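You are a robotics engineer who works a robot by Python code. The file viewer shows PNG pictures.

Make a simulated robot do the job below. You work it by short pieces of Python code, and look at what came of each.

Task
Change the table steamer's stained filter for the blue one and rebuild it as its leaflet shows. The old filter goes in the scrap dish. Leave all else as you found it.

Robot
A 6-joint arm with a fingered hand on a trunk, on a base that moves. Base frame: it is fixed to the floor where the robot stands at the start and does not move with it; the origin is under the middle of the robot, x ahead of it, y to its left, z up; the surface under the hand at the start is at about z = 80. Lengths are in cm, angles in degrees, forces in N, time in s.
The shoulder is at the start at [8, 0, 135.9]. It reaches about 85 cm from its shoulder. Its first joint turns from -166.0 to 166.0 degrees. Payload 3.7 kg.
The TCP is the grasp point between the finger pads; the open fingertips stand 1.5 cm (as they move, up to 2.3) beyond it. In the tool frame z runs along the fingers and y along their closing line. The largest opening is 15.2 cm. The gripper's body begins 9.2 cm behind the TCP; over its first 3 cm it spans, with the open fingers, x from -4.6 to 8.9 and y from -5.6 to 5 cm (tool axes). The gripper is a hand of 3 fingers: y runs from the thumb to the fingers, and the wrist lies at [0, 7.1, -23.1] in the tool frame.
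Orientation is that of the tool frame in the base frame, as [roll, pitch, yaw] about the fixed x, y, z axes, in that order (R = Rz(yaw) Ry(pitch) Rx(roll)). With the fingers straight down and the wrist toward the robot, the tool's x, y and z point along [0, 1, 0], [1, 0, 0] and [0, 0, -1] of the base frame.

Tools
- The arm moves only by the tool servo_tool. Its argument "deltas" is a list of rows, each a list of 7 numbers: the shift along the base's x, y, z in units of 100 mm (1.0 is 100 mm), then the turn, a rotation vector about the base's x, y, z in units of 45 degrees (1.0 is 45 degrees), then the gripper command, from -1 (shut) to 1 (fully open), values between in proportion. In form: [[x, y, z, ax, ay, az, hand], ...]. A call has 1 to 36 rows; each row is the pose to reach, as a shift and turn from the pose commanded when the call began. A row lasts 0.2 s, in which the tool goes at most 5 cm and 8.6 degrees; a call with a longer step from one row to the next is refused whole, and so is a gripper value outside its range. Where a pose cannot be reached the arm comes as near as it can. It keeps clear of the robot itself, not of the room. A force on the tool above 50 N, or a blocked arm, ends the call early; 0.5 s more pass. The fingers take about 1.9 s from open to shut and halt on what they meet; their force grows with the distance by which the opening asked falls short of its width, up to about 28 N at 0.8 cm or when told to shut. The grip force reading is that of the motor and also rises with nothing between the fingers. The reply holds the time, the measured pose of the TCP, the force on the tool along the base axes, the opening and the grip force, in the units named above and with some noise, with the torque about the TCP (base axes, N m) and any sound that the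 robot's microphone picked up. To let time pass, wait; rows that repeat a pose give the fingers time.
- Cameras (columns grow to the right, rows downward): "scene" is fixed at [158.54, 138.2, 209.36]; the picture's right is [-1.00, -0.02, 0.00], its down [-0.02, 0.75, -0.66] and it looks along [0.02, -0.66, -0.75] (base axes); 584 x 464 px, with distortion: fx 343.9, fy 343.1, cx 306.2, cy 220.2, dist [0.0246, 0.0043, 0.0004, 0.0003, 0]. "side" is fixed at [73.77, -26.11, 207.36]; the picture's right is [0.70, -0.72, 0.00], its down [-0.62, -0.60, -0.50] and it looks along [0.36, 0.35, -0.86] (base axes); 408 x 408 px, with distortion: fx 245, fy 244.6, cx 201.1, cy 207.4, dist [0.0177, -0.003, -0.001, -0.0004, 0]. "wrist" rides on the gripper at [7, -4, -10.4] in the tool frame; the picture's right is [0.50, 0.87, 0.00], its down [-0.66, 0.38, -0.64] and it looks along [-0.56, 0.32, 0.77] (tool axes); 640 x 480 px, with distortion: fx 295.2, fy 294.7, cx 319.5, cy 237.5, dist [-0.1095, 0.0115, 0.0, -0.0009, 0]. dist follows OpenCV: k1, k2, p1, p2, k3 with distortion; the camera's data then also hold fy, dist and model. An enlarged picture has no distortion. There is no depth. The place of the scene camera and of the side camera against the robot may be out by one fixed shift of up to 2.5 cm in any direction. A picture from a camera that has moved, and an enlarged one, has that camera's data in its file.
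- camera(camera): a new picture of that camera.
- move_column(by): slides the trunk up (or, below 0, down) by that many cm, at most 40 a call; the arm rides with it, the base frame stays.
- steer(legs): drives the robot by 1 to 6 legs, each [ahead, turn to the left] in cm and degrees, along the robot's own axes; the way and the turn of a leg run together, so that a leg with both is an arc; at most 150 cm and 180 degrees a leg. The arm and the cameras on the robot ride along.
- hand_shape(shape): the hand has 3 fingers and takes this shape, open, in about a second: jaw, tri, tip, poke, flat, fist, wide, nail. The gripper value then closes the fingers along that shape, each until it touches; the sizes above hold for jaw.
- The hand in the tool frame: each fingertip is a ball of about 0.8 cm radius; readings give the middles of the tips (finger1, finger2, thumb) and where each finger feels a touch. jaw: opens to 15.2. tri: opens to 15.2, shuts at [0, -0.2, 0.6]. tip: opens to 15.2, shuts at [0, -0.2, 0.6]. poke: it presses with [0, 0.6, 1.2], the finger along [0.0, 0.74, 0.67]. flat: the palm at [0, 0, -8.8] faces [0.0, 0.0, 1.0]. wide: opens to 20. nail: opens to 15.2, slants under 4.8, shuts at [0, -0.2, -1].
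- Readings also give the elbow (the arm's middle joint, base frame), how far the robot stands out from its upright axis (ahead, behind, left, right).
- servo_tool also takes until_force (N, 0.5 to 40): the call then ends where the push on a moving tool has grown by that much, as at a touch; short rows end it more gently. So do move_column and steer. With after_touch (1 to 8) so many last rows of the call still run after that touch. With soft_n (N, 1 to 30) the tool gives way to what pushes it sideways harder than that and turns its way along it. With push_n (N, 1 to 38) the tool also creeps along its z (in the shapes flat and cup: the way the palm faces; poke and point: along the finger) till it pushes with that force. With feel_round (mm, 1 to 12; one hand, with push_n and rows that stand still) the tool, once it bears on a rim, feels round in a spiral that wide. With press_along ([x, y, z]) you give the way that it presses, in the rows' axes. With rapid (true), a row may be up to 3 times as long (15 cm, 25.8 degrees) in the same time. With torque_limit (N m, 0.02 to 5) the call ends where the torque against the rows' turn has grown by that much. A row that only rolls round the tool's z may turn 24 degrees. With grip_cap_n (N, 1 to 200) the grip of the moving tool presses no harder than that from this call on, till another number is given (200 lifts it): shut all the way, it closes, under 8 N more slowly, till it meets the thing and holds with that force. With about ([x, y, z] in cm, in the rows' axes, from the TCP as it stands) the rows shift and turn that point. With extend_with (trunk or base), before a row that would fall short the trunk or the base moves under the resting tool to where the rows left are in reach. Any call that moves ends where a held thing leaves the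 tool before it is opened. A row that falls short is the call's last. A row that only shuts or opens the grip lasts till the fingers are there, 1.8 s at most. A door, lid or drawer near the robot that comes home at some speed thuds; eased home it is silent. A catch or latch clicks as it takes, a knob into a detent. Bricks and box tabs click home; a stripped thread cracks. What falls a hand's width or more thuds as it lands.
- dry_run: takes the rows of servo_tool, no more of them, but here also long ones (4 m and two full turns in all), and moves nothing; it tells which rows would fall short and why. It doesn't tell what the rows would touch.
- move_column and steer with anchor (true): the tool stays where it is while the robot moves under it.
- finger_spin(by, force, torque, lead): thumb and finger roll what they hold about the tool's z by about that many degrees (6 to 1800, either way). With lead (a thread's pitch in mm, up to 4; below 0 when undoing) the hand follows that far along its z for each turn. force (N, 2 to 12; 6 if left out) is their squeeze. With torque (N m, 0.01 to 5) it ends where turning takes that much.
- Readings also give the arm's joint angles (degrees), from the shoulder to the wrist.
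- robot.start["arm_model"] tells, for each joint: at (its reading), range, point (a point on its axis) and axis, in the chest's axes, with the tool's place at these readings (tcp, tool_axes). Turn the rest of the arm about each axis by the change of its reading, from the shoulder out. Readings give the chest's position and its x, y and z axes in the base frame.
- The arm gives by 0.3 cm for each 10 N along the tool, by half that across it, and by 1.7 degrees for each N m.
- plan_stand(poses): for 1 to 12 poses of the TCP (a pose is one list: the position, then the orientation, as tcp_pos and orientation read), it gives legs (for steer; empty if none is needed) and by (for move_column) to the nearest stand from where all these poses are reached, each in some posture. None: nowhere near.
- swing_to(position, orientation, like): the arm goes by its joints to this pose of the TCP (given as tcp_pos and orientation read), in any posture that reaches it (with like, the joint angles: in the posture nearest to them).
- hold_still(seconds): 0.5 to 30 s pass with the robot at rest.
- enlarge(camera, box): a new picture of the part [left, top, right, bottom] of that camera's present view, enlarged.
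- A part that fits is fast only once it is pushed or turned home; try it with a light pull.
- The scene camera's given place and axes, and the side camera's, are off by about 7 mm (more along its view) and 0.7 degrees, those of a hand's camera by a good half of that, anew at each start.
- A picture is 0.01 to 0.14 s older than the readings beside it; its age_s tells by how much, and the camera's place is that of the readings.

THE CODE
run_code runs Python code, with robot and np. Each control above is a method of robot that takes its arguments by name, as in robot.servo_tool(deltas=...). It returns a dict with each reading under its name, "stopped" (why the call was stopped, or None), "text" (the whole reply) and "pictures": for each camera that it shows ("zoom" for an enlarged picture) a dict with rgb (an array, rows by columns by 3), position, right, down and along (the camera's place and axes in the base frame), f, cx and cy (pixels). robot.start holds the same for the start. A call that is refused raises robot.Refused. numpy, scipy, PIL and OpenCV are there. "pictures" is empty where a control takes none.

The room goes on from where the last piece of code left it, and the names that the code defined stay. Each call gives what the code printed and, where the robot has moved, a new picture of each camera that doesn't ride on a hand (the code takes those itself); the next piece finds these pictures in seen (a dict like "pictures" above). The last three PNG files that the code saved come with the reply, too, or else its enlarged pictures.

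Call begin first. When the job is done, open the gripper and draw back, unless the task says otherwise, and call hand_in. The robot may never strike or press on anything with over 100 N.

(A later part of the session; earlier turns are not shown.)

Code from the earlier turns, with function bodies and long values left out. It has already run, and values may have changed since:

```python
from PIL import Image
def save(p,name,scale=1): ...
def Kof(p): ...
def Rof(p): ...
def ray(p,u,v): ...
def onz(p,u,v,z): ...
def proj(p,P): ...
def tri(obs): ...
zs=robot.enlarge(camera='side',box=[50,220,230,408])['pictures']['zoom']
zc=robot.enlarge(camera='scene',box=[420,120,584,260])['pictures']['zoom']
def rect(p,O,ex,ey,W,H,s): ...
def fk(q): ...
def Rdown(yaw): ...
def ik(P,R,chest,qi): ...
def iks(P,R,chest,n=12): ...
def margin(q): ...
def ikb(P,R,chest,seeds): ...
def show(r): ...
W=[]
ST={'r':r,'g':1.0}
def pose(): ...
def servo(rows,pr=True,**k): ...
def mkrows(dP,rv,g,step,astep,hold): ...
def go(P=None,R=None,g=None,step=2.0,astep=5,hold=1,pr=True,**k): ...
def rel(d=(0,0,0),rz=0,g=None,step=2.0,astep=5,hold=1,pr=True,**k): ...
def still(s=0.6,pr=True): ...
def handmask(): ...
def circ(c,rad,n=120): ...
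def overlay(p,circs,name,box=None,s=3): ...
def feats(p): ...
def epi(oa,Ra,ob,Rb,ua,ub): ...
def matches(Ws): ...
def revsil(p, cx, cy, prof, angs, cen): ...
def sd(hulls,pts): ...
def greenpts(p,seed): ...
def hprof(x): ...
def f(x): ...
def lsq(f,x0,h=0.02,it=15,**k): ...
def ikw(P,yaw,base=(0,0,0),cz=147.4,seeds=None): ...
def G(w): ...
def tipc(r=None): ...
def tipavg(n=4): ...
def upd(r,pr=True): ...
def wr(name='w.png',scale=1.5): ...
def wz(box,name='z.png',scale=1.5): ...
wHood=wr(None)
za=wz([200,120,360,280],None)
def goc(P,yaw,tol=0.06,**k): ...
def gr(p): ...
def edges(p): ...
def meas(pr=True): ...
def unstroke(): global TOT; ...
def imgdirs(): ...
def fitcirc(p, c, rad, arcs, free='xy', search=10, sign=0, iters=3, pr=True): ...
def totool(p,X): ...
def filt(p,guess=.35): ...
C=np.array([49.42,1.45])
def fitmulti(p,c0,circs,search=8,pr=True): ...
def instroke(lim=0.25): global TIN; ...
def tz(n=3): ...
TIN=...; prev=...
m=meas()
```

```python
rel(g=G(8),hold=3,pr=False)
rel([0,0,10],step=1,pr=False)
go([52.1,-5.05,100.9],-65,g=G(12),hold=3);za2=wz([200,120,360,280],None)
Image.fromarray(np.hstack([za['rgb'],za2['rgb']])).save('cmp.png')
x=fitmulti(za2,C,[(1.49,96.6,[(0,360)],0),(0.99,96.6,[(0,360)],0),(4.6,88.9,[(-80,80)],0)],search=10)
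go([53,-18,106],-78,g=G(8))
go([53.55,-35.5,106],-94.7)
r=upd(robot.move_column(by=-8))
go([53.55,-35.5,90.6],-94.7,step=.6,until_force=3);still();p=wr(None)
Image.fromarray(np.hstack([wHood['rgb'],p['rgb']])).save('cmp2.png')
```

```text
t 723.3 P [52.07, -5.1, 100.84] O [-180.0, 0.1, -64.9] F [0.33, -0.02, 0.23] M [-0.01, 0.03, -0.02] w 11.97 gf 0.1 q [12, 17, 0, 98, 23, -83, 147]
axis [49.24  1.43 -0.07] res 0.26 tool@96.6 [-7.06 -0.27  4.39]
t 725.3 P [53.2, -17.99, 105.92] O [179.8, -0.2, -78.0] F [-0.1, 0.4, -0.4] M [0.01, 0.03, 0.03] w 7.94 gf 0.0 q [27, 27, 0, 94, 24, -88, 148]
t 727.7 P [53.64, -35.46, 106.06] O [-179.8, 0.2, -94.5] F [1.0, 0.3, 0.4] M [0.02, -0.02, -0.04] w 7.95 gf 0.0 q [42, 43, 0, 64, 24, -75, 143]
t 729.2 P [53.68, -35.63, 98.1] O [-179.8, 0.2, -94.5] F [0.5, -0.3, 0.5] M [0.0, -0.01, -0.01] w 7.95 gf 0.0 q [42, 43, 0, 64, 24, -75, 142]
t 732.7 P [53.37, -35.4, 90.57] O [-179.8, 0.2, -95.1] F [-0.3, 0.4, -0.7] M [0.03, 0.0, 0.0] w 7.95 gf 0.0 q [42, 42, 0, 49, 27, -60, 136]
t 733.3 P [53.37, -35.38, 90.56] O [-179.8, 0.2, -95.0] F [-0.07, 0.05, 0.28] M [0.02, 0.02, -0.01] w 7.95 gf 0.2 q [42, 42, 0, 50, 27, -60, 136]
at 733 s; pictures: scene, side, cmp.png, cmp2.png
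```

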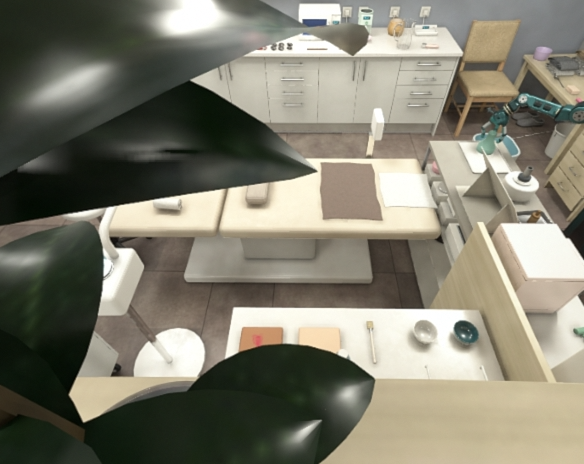

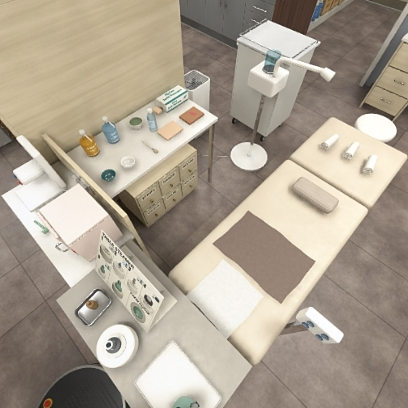

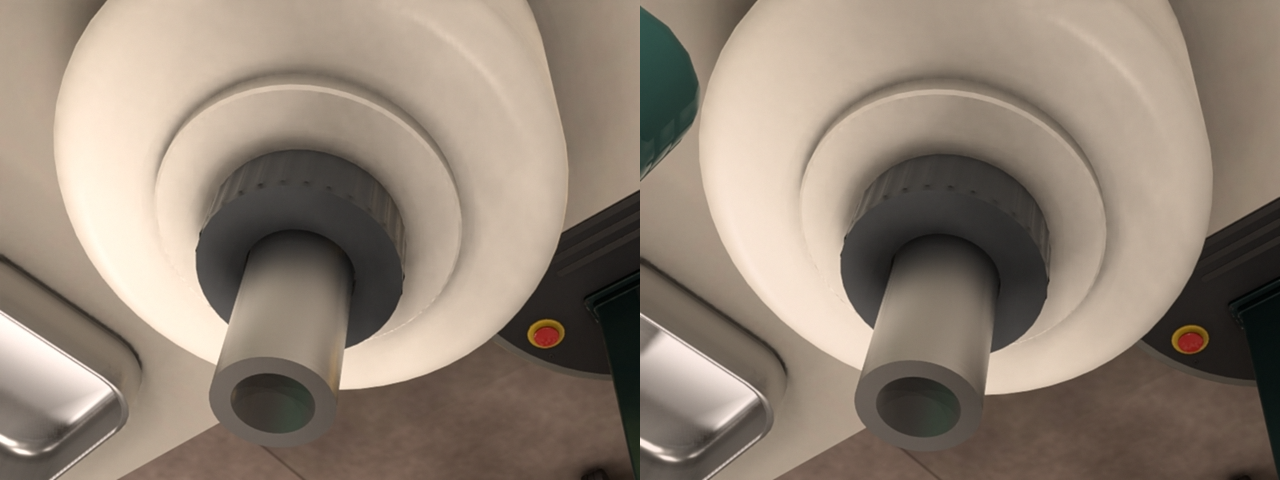

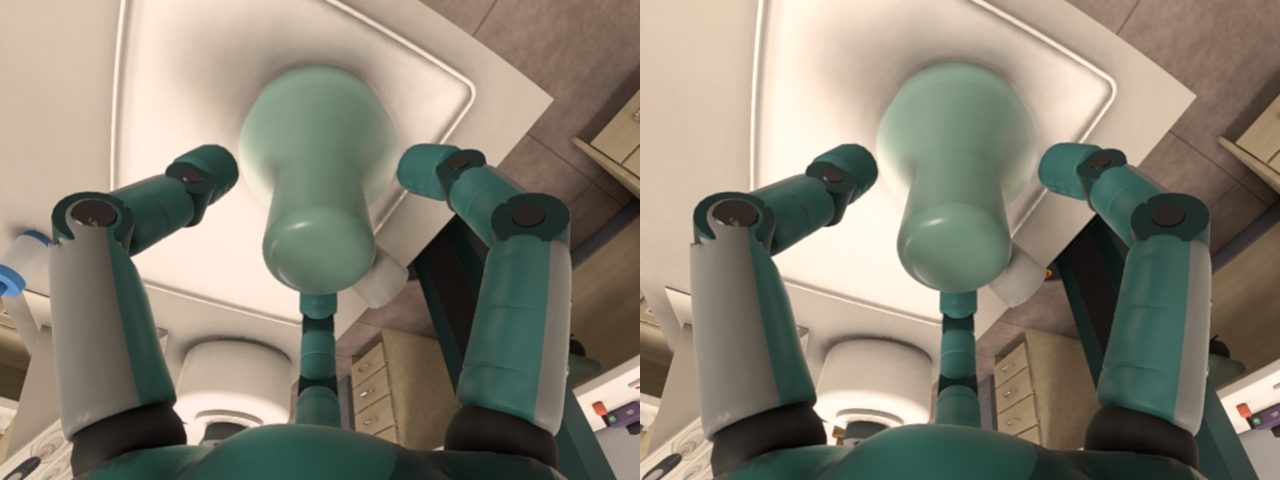

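```python
rt,aw=imgdirs();rel(-rt*0.16-aw*0.08,hold=2)
rel(g=-1,grip_cap_n=5,hold=2);o=tipavg(3)
rel(g=-1,grip_cap_n=20,hold=3);oH=tipavg(3)
rel([0,0,4],step=.8,until_force=4,pr=False)
r=upd(robot.move_column(by=8.3));print(r['trunk travel left (down, up)'])
go([52.5,-32,110],-92,step=1.5)
go([51,-14,111],-78,step=1.5)
go([49.42,1.42,110.5],-74,step=1.5);still();wr()
z=robot.enlarge(camera='scene',box=[480,130,570,210]);save(z['pictures']['zoom'],'z1.png',1.5)
```

```text
t 734.0 P [53.56, -35.47, 90.5] O [-179.8, 0.2, -95.0] F [0.37, 0.12, 0.63] M [0.0, -0.02, 0.02] w 7.95 gf 0.1 q [42, 42, 0, 49, 27, -60, 136]
t 736.0 P [53.57, -35.48, 90.49] O [-179.8, 0.2, -95.0] F [0.12, -0.09, 0.01] M [0.02, -0.02, 0.01] w 4.04 gf 5.3 q [42, 42, 0, 49, 27, -60, 136]
tipc tool [0.04 0.04] rad 2.86 world [ 53.53 -35.51  90.49] F [0.06 0.22 0.06]
t 738.4 P [53.57, -35.48, 90.49] O [-179.8, 0.2, -95.0] F [0.09, -0.03, 0.15] M [0.01, -0.01, 0.0] w 4.09 gf 19.7 q [42, 42, 0, 49, 27, -60, 136]
tipc tool [0.04 0.01] rad 2.78 world [ 53.55 -35.52  90.49] F [-0.13  0.03 -0.07]
t 743.5 P [53.54, -35.28, 102.82] O [-179.9, 0.2, -95.0] F [0.6, -0.1, -0.4] M [0.01, -0.01, 0.0] w 4.09 gf 19.6 q [42, 42, 0, 58, 25, -69, 140]
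[-83.6, 0.4]
t 745.4 P [52.63, -32.05, 110.08] O [179.8, -0.2, -92.0] F [-0.3, 0.3, 0.3] M [-0.01, -0.02, 0.0] w 4.05 gf 19.7 q [40, 40, 0, 79, 23, -86, 147]
t 748.7 P [50.93, -13.91, 111.04] O [-180.0, 0.0, -78.1] F [-0.5, -0.2, -0.3] M [0.04, -0.04, 0.0] w 4.05 gf 20.3 q [23, 26, 0, 109, 22, -99, 155]
t 751.6 P [49.45, 1.15, 110.39] O [-179.8, 0.2, -73.9] F [-1.0, -0.4, -0.8] M [-0.01, -0.01, 0.0] w 4.05 gf 20.2 q [1, 19, 0, 119, 12, -99, 168]
t 752.2 P [49.45, 1.14, 110.4] O [-179.8, 0.2, -73.9] F [-0.26, 0.32, -0.47] M [0.02, 0.01, -0.04] w 4.06 gf 19.7 q [2, 19, 0, 119, 12, -99, 168]
at 752 s; pictures: scene, side, w.png, z1.png
```

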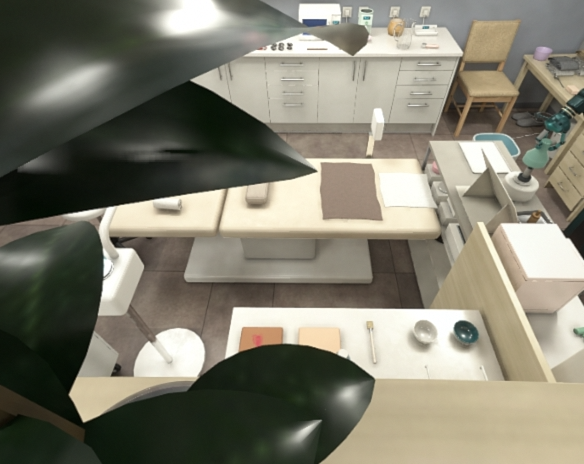

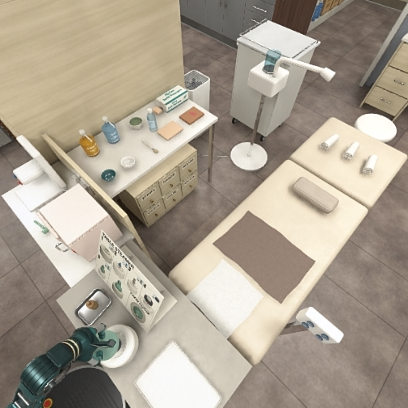

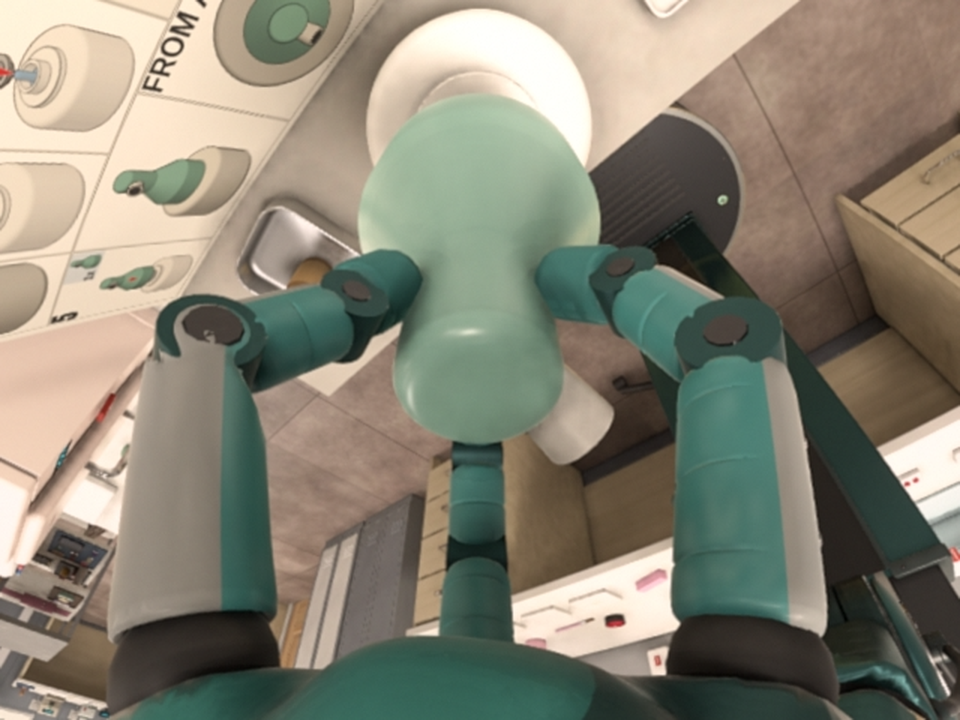

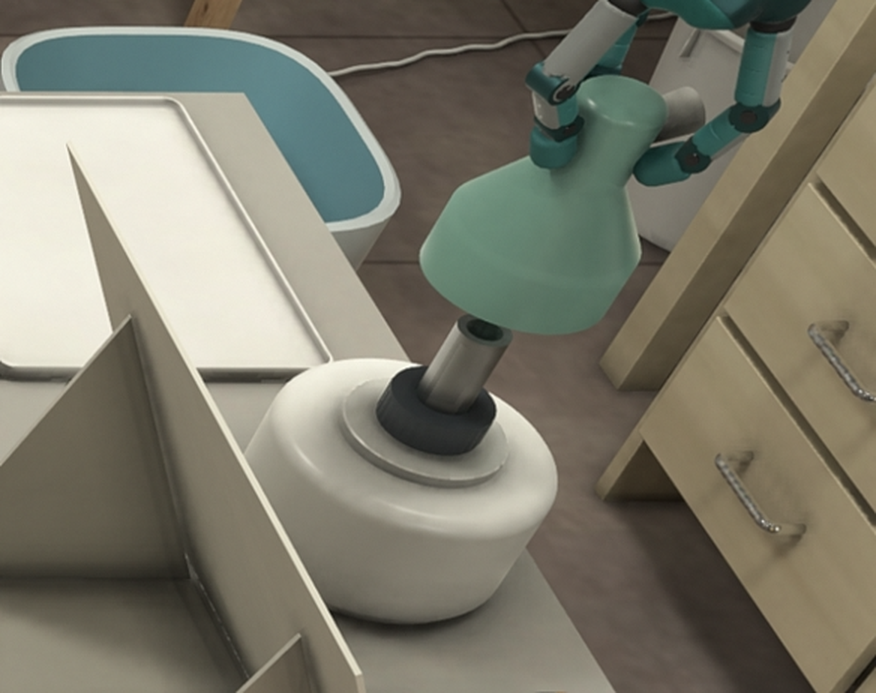

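```python
go([49.42,1.38,104],-76.3,step=.8,until_force=3)
go([49.42,1.38,100.0],-76.3,step=.3,until_force=3);still()
p=wr()
def hoodrel(p):
    P,R=p['pose']
    h=fitcirc(p,(P[0],P[1],P[2]-10.45),4.92,[(-45,45)],search=6,free='xy',sign=1)
    h2=fitcirc(p,(P[0],P[1],P[2]-7.2),4.92,[(-95,-72),(72,95)],search=6,free='xy',sign=1)
    b=fitcirc(p,(*C,86.3),8.15,[(-100,-40),(40,100)],search=6,free='xyr',sign=-1)
    b2=fitcirc(p,(*C,86.3),8.15,[(-100,100)],search=6,free='xy',sign=-1)
    print('hood-base',(h-b2)[:2],(h2-b2)[:2],'tool hood',totool(p,h[:3]),'tool base',totool(p,b2[:3]))
    return h,h2,b2
for i in (4,5): print(W[i]['pose'][0]);hoodrel(W[i])
r_=hoodrel(p);overlay(p,[(x[:3],x[3]) for x in r_],'o1.png',[190,0,450,230],4);None
```

```text
t 755.4 P [49.41, 1.4, 103.98] O [180.0, -0.1, -76.4] F [0.2, -0.3, -0.8] M [-0.01, -0.03, -0.02] w 4.06 gf 20.4 q [0, 13, 0, 112, 9, -86, 169]
t 758.9 P [49.33, 1.42, 99.89] O [180.0, -0.1, -76.5] F [0.2, 1.0, -0.6] M [0.01, 0.02, 0.01] w 4.06 gf 20.1 q [0, 10, 0, 106, 9, -77, 167]
t 759.5 P [49.34, 1.42, 99.9] O [180.0, -0.1, -76.5] F [0.14, -0.31, -0.67] M [0.02, 0.0, 0.0] w 4.08 gf 19.6 q [0, 10, 0, 106, 9, -77, 167]
[49.66  1.4  98.82]
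fit [50.1   1.39 88.37  4.92] res 0.97
fit [49.18  1.53 91.62  4.92] res 0.7
fit [49.43  1.58 86.3   8.4 ] res 0.24
fit [49.66  1.33 86.3   8.15] res 0.75
hood-base [0.44 0.06] [-0.48  0.2 ] tool hood [-0.05 -0.16 10.5 ] tool base [-0.1   0.29 12.57]
[49.54  1.22 98.82]
fit [50.07  1.35 88.37  4.92] res 1.09
fit [49.13  1.55 91.62  4.92] res 0.68
fit [49.38  1.56 86.3   8.41] res 0.21
fit [49.64  1.28 86.3   8.15] res 0.77
hood-base [0.43 0.06] [-0.51  0.27] tool hood [-0.18 -0.28 10.44] tool base [-0.22  0.16 12.51]
fit [49.9   1.49 89.45  4.92] res 0.43
fit [49.09  1.57 92.7   4.92] res 0.59
fit [49.3   1.79 86.3   8.37] res 0.15
fit [49.49  1.58 86.3   8.15] res 0.74
hood-base [ 0.41 -0.09] [-0.4 -0. ] tool hood [ 0.18 -0.44 10.54] tool base [-0.01 -0.06 13.68]
at 760 s; pictures: scene, side, w.png, o1.png
```

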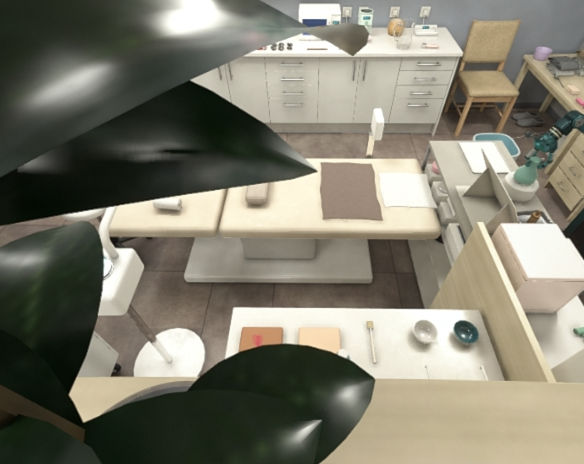

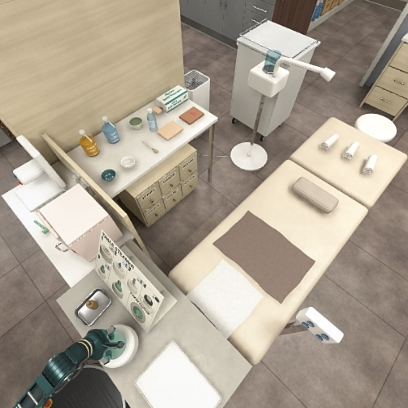

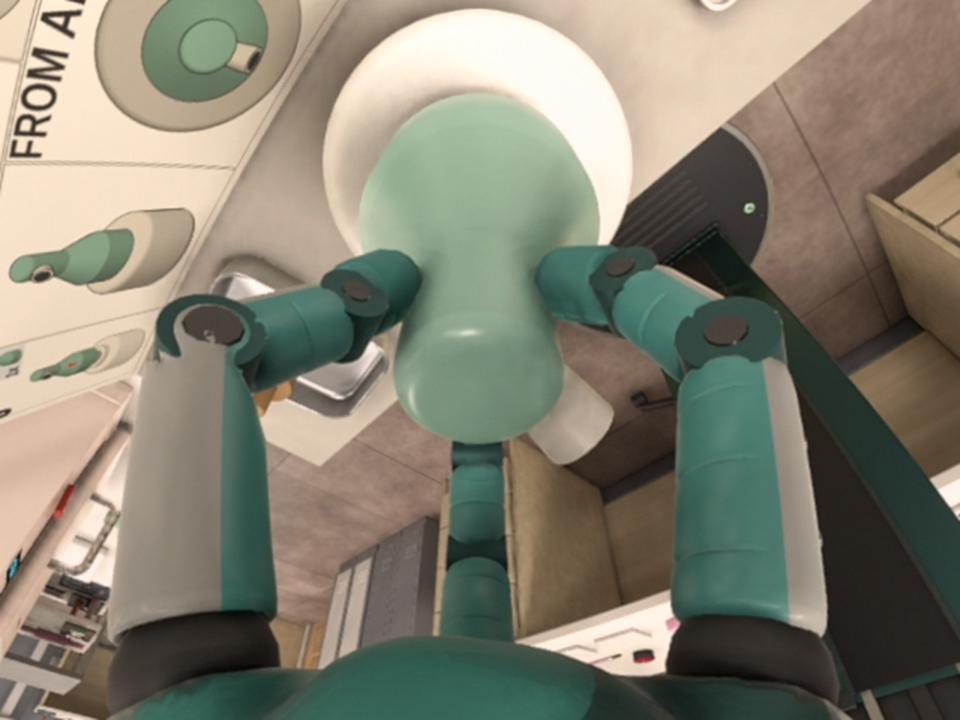

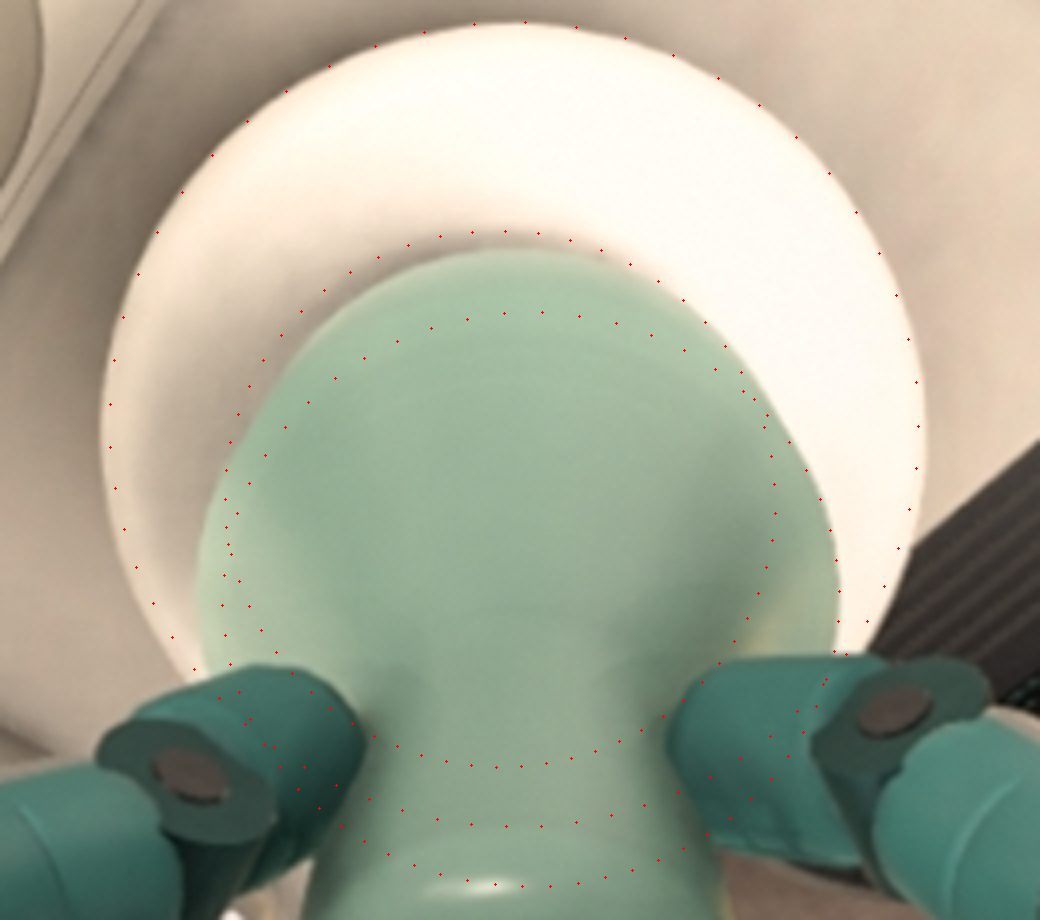

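```python
def greenp(p):
    a=p['rgb'].astype(float);g=np.clip(128+900*(a[...,1]-a[...,0])/(a[...,1]+a[...,0]+1),60,170);q=dict(p);q['rgb']=np.dstack([g]*3);return q
def hoodrel(p,dz=0):
    P,R=p['pose'];q=greenp(p)
    h=fitcirc(q,(P[0],P[1],P[2]-10.45+dz),4.92,[(-45,45)],search=6,free='xy',sign=-1,pr=False)
    h2=fitcirc(q,(P[0],P[1],P[2]-7.2+dz),5.05,[(-85,-66),(66,85)],search=4,free='xy',sign=-1,pr=False)
    b=fitcirc(p,(*C,86.3),8.39,[(-100,100)],search=8,free='xy',sign=-1,pr=False)
    print('hood-base',(h-b)[:2],(h2-b)[:2],'tool hood',totool(p,h[:3]),totool(p,h2[:3]),'tool base',totool(p,b[:3]))
    return h,h2,b
for i in (4,5): hoodrel(W[i])
r_=hoodrel(p,.12);overlay(p,[(x[:3],x[3]) for x in r_],'o1.png',[190,0,450,230],4);None
```

```text
hood-base [ 0.27 -0.23] [ 0.11 -0.07] tool hood [-0.07  0.22 10.5 ] [-0.26  0.34  7.25] tool base [-0.36  0.44 12.57]
hood-base [ 0.3  -0.22] [ 0.12 -0.09] tool hood [-0.21  0.07 10.44] [-0.37  0.2   7.19] tool base [-0.49  0.31 12.51]
hood-base [ 0.26 -0.27] [ 0.1  -0.19] tool hood [ 0.07 -0.1  10.41] [-0.04  0.02  7.16] tool base [-0.26  0.09 13.68]
at 760 s; pictures: o1.png
```

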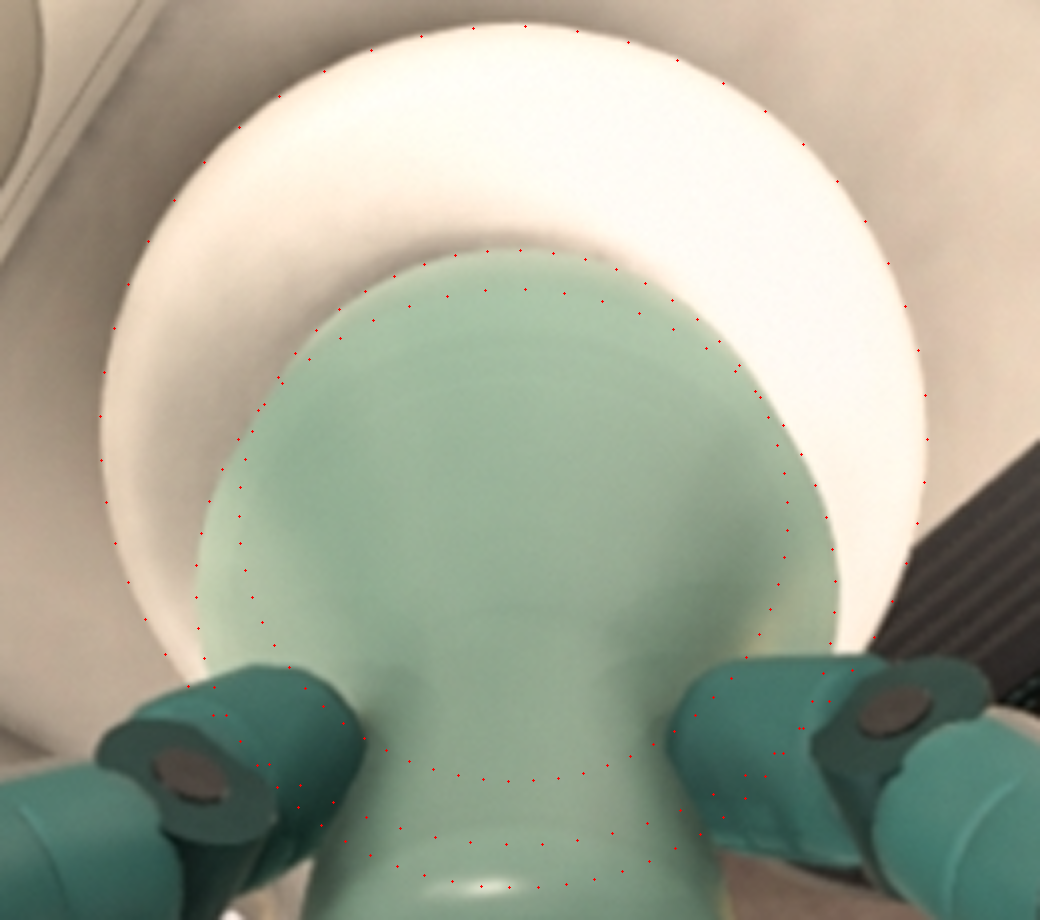

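```python
rel([0.02,0.06,0],hold=2,pr=False)
rel([0,0,-1.7],step=.08,until_force=4);still();wr()
```

```text
t 765.7 P [49.52, 1.42, 98.58] O [180.0, -0.1, -76.5] F [1.4, 0.0, 0.7] M [0.05, -0.01, -0.02] w 4.09 gf 19.7 q [0, 9, 0, 104, 9, -74, 167]
   | heard: snap
   | stopped in row 23: the force on the tool changed by as much as was asked; the commanded pose now lies on the row's line, as far along as the tool got
t 766.3 P [49.53, 1.42, 98.58] O [180.0, -0.1, -76.4] F [0.56, -0.3, 1.25] M [0.04, 0.01, -0.01] w 4.09 gf 20.0 q [0, 9, 0, 104, 9, -74, 167]
at 766 s; pictures: scene, side, w.png
```

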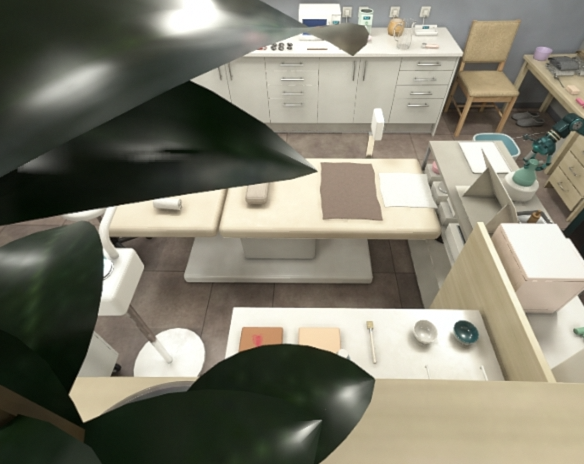

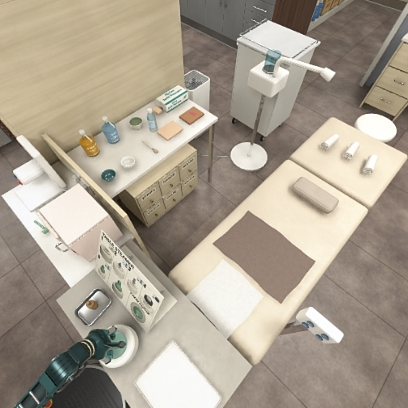

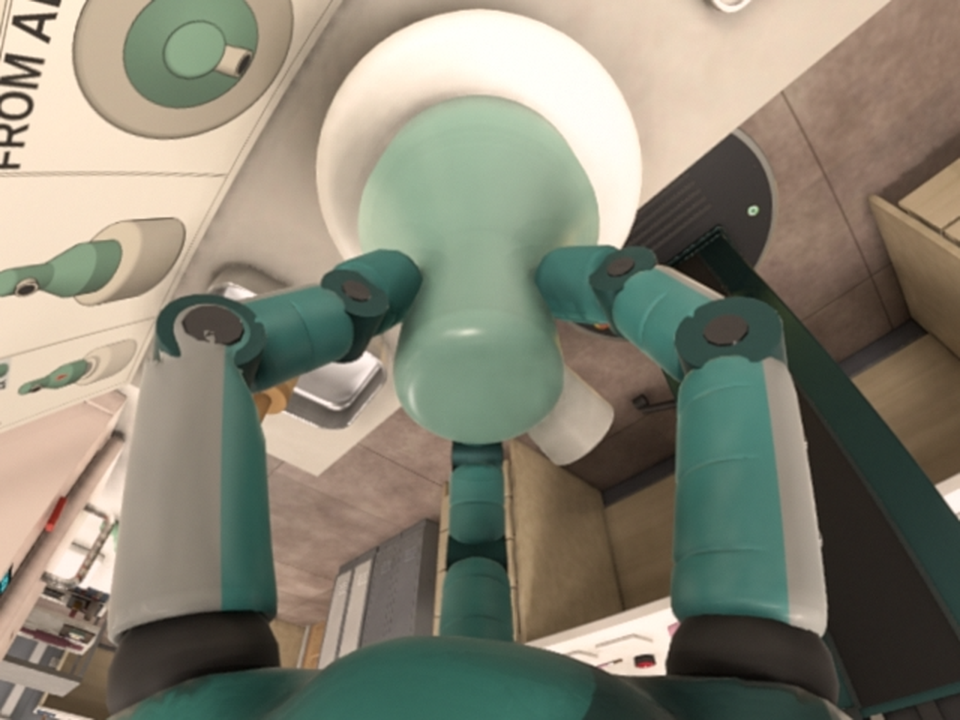

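```python
rel([0,0,-0.6],step=.06,until_force=8);still()
for i in range(6):
    r=rel([0,0,0.05],hold=4)
    if r['mean force'][2]<-1.6 or 'pop' in r['text']: break
rel([0,0,-0.6],step=.06,until_force=6);still()
```

```text
t 768.4 P [49.52, 1.42, 98.58] O [180.0, -0.1, -76.4] F [0.0, -0.3, 1.7] M [0.06, 0.03, 0.02] w 4.09 gf 19.9 q [0, 9, 0, 104, 9, -74, 167]
   | stopped in row 8: the force on the tool changed by as much as was asked; the commanded pose now lies on the row's line, as far along as the tool got
t 769.0 P [49.53, 1.42, 98.58] O [180.0, -0.1, -76.4] F [0.37, -0.26, 0.84] M [0.03, 0.05, 0.03] w 4.09 gf 20.0 q [0, 9, 0, 104, 9, -74, 167]
t 770.5 P [49.53, 1.42, 98.58] O [180.0, -0.1, -76.4] F [0.56, 0.0, 1.18] M [0.02, 0.02, 0.03] w 4.12 gf 19.7 q [0, 9, 0, 104, 9, -74, 167]
t 772.0 P [49.53, 1.42, 98.58] O [179.9, -0.1, -76.4] F [0.24, -0.17, 0.03] M [0.03, 0.01, 0.01] w 4.12 gf 19.6 q [0, 9, 0, 104, 9, -74, 167]
t 773.5 P [49.54, 1.42, 98.6] O [179.9, -0.1, -76.4] F [-0.5, -0.1, -1.73] M [0.02, 0.02, 0.01] w 4.09 gf 19.9 q [0, 9, 0, 104, 9, -74, 167]
t 775.6 P [49.53, 1.42, 98.58] O [180.0, -0.1, -76.4] F [0.2, 0.2, 0.4] M [0.08, 0.01, 0.03] w 4.09 gf 19.9 q [0, 9, 0, 104, 9, -74, 167]
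   | stopped in row 8: the force on the tool changed by as much as was asked; the commanded pose now lies on the row's line, as far along as the tool got
t 776.2 P [49.53, 1.42, 98.58] O [180.0, -0.1, -76.4] F [-0.09, 0.12, 1.15] M [0.05, 0.01, -0.02] w 4.09 gf 19.6 q [0, 9, 0, 104, 9, -74, 167]
at 776 s; pictures: scene, side
```

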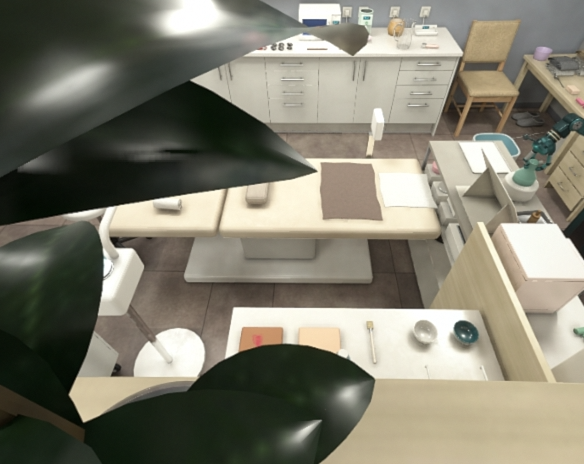

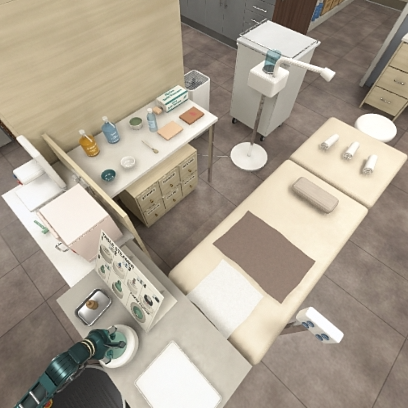

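```python
rel(g=G(8),hold=3,pr=False)
rel([0,0,8],step=1,pr=False)
go([54.93,-7.01,107.96],-70,g=1,hold=4);p=wr(None)
Image.fromarray(np.hstack([W[2]['rgb'],p['rgb']])).save('cmp.png')
go([52,-26,114],-80)
a=robot.enlarge(camera='side',box=[50,220,230,408])['pictures']['zoom']
b=robot.enlarge(camera='scene',box=[420,120,584,260])['pictures']['zoom']
Image.fromarray(np.hstack([zs['rgb'],a['rgb']])).resize((1428,714),Image.LANCZOS).save('cmp2.png')
Image.fromarray(np.hstack([zc['rgb'],b['rgb']])).save('cmp3.png')
```

```text
t 782.2 P [55.11, -7.13, 108.01] O [-179.8, 0.0, -69.8] F [0.01, -0.15, 0.22] M [-0.02, -0.03, 0.05] w 15.18 gf 0.1 q [13, 26, 0, 100, 21, -91, 154]
t 785.0 P [51.8, -25.91, 113.9] O [179.6, -0.2, -80.3] F [-0.3, -0.4, -0.1] M [0.01, -0.03, 0.01] w 15.18 gf 0.1 q [36, 38, 0, 93, 28, -99, 146]
at 785 s; pictures: scene, side, cmp.png, cmp2.png, cmp3.png
```

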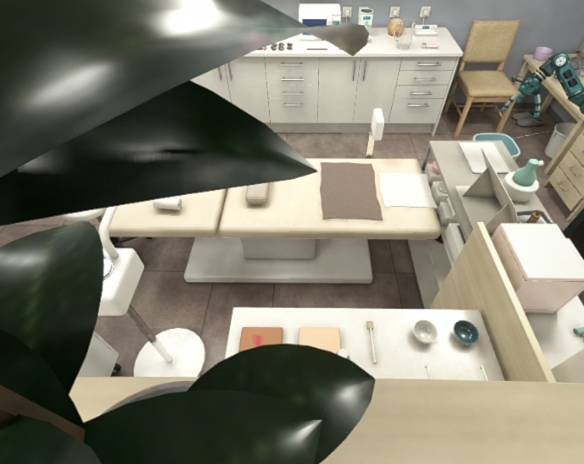

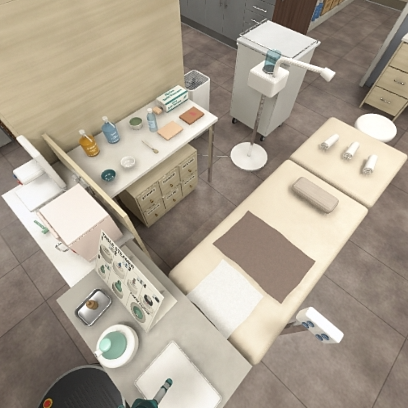

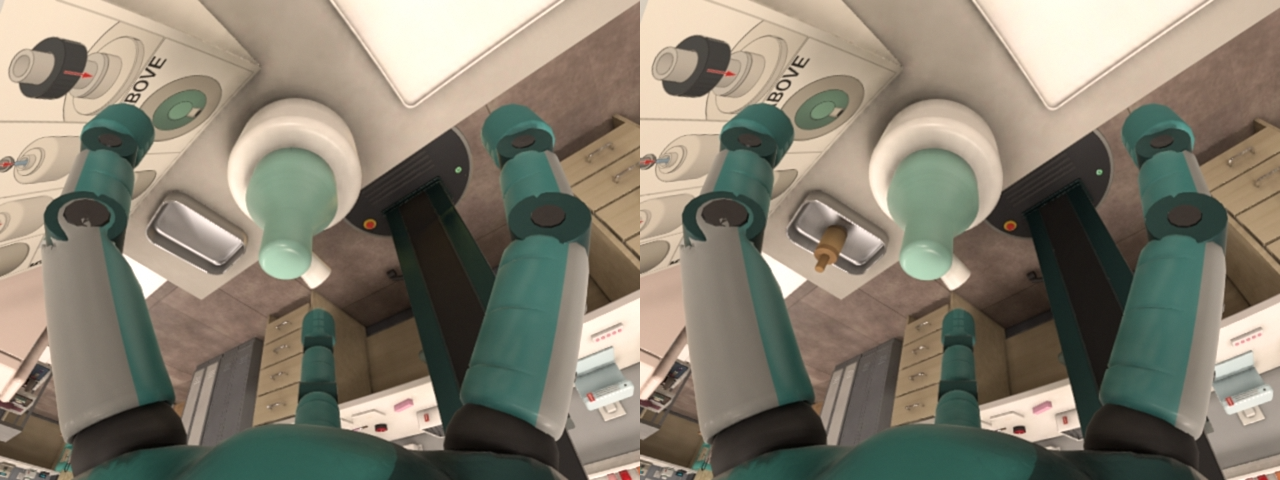

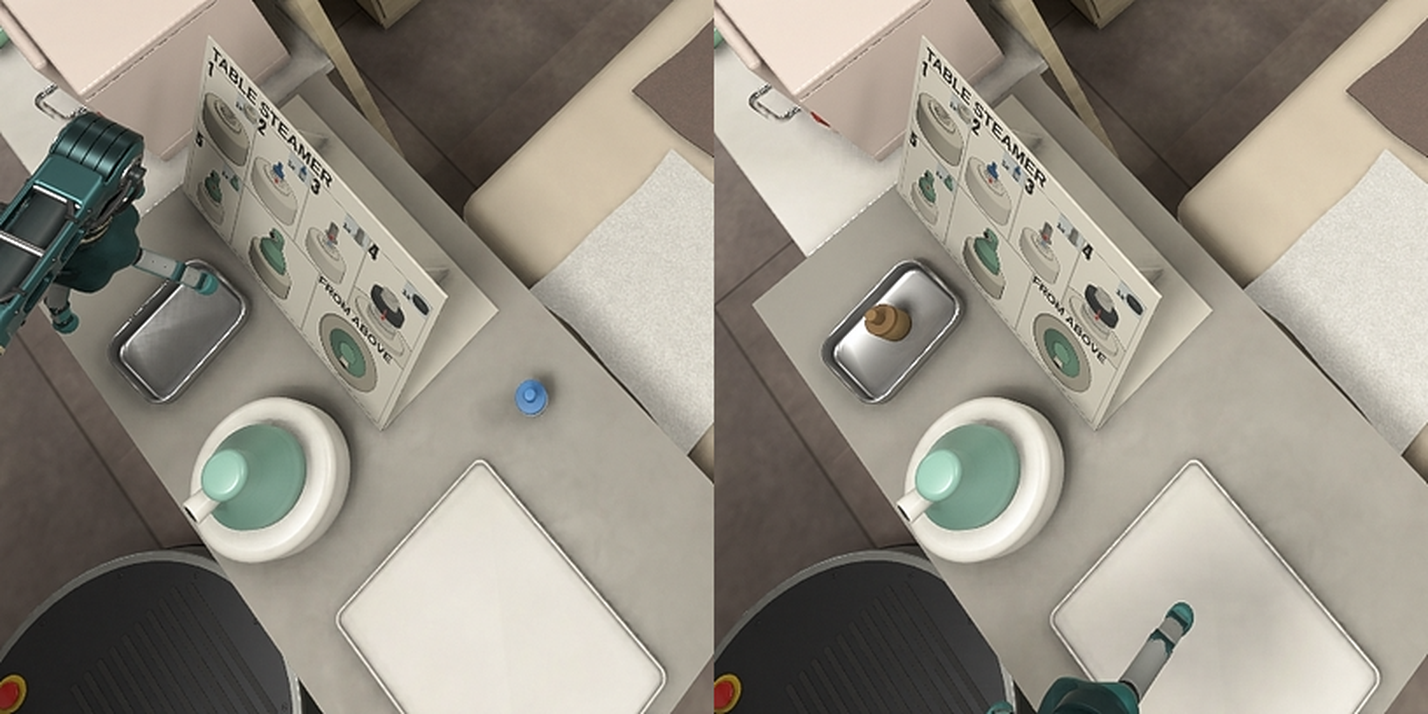

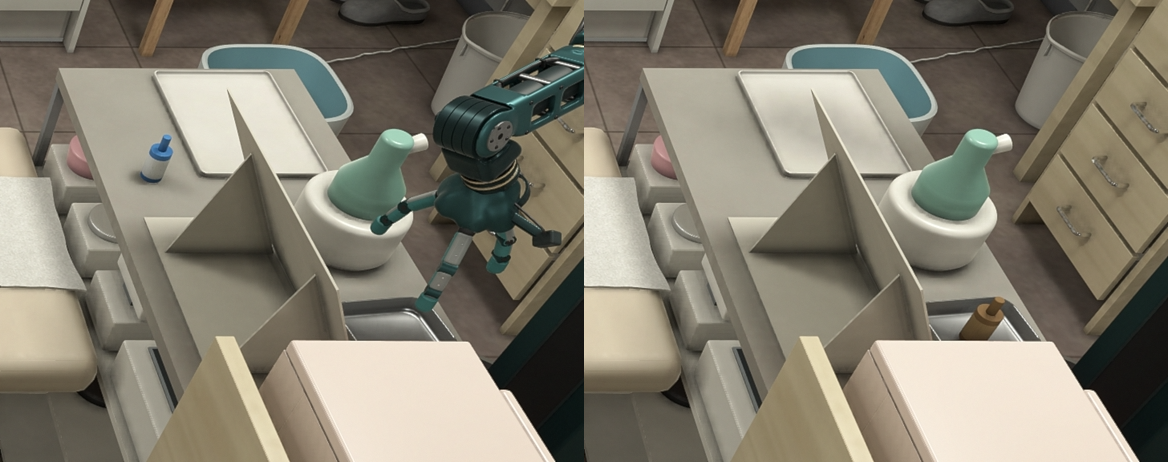

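Request:
hand_in()

```text
Handed in.
```

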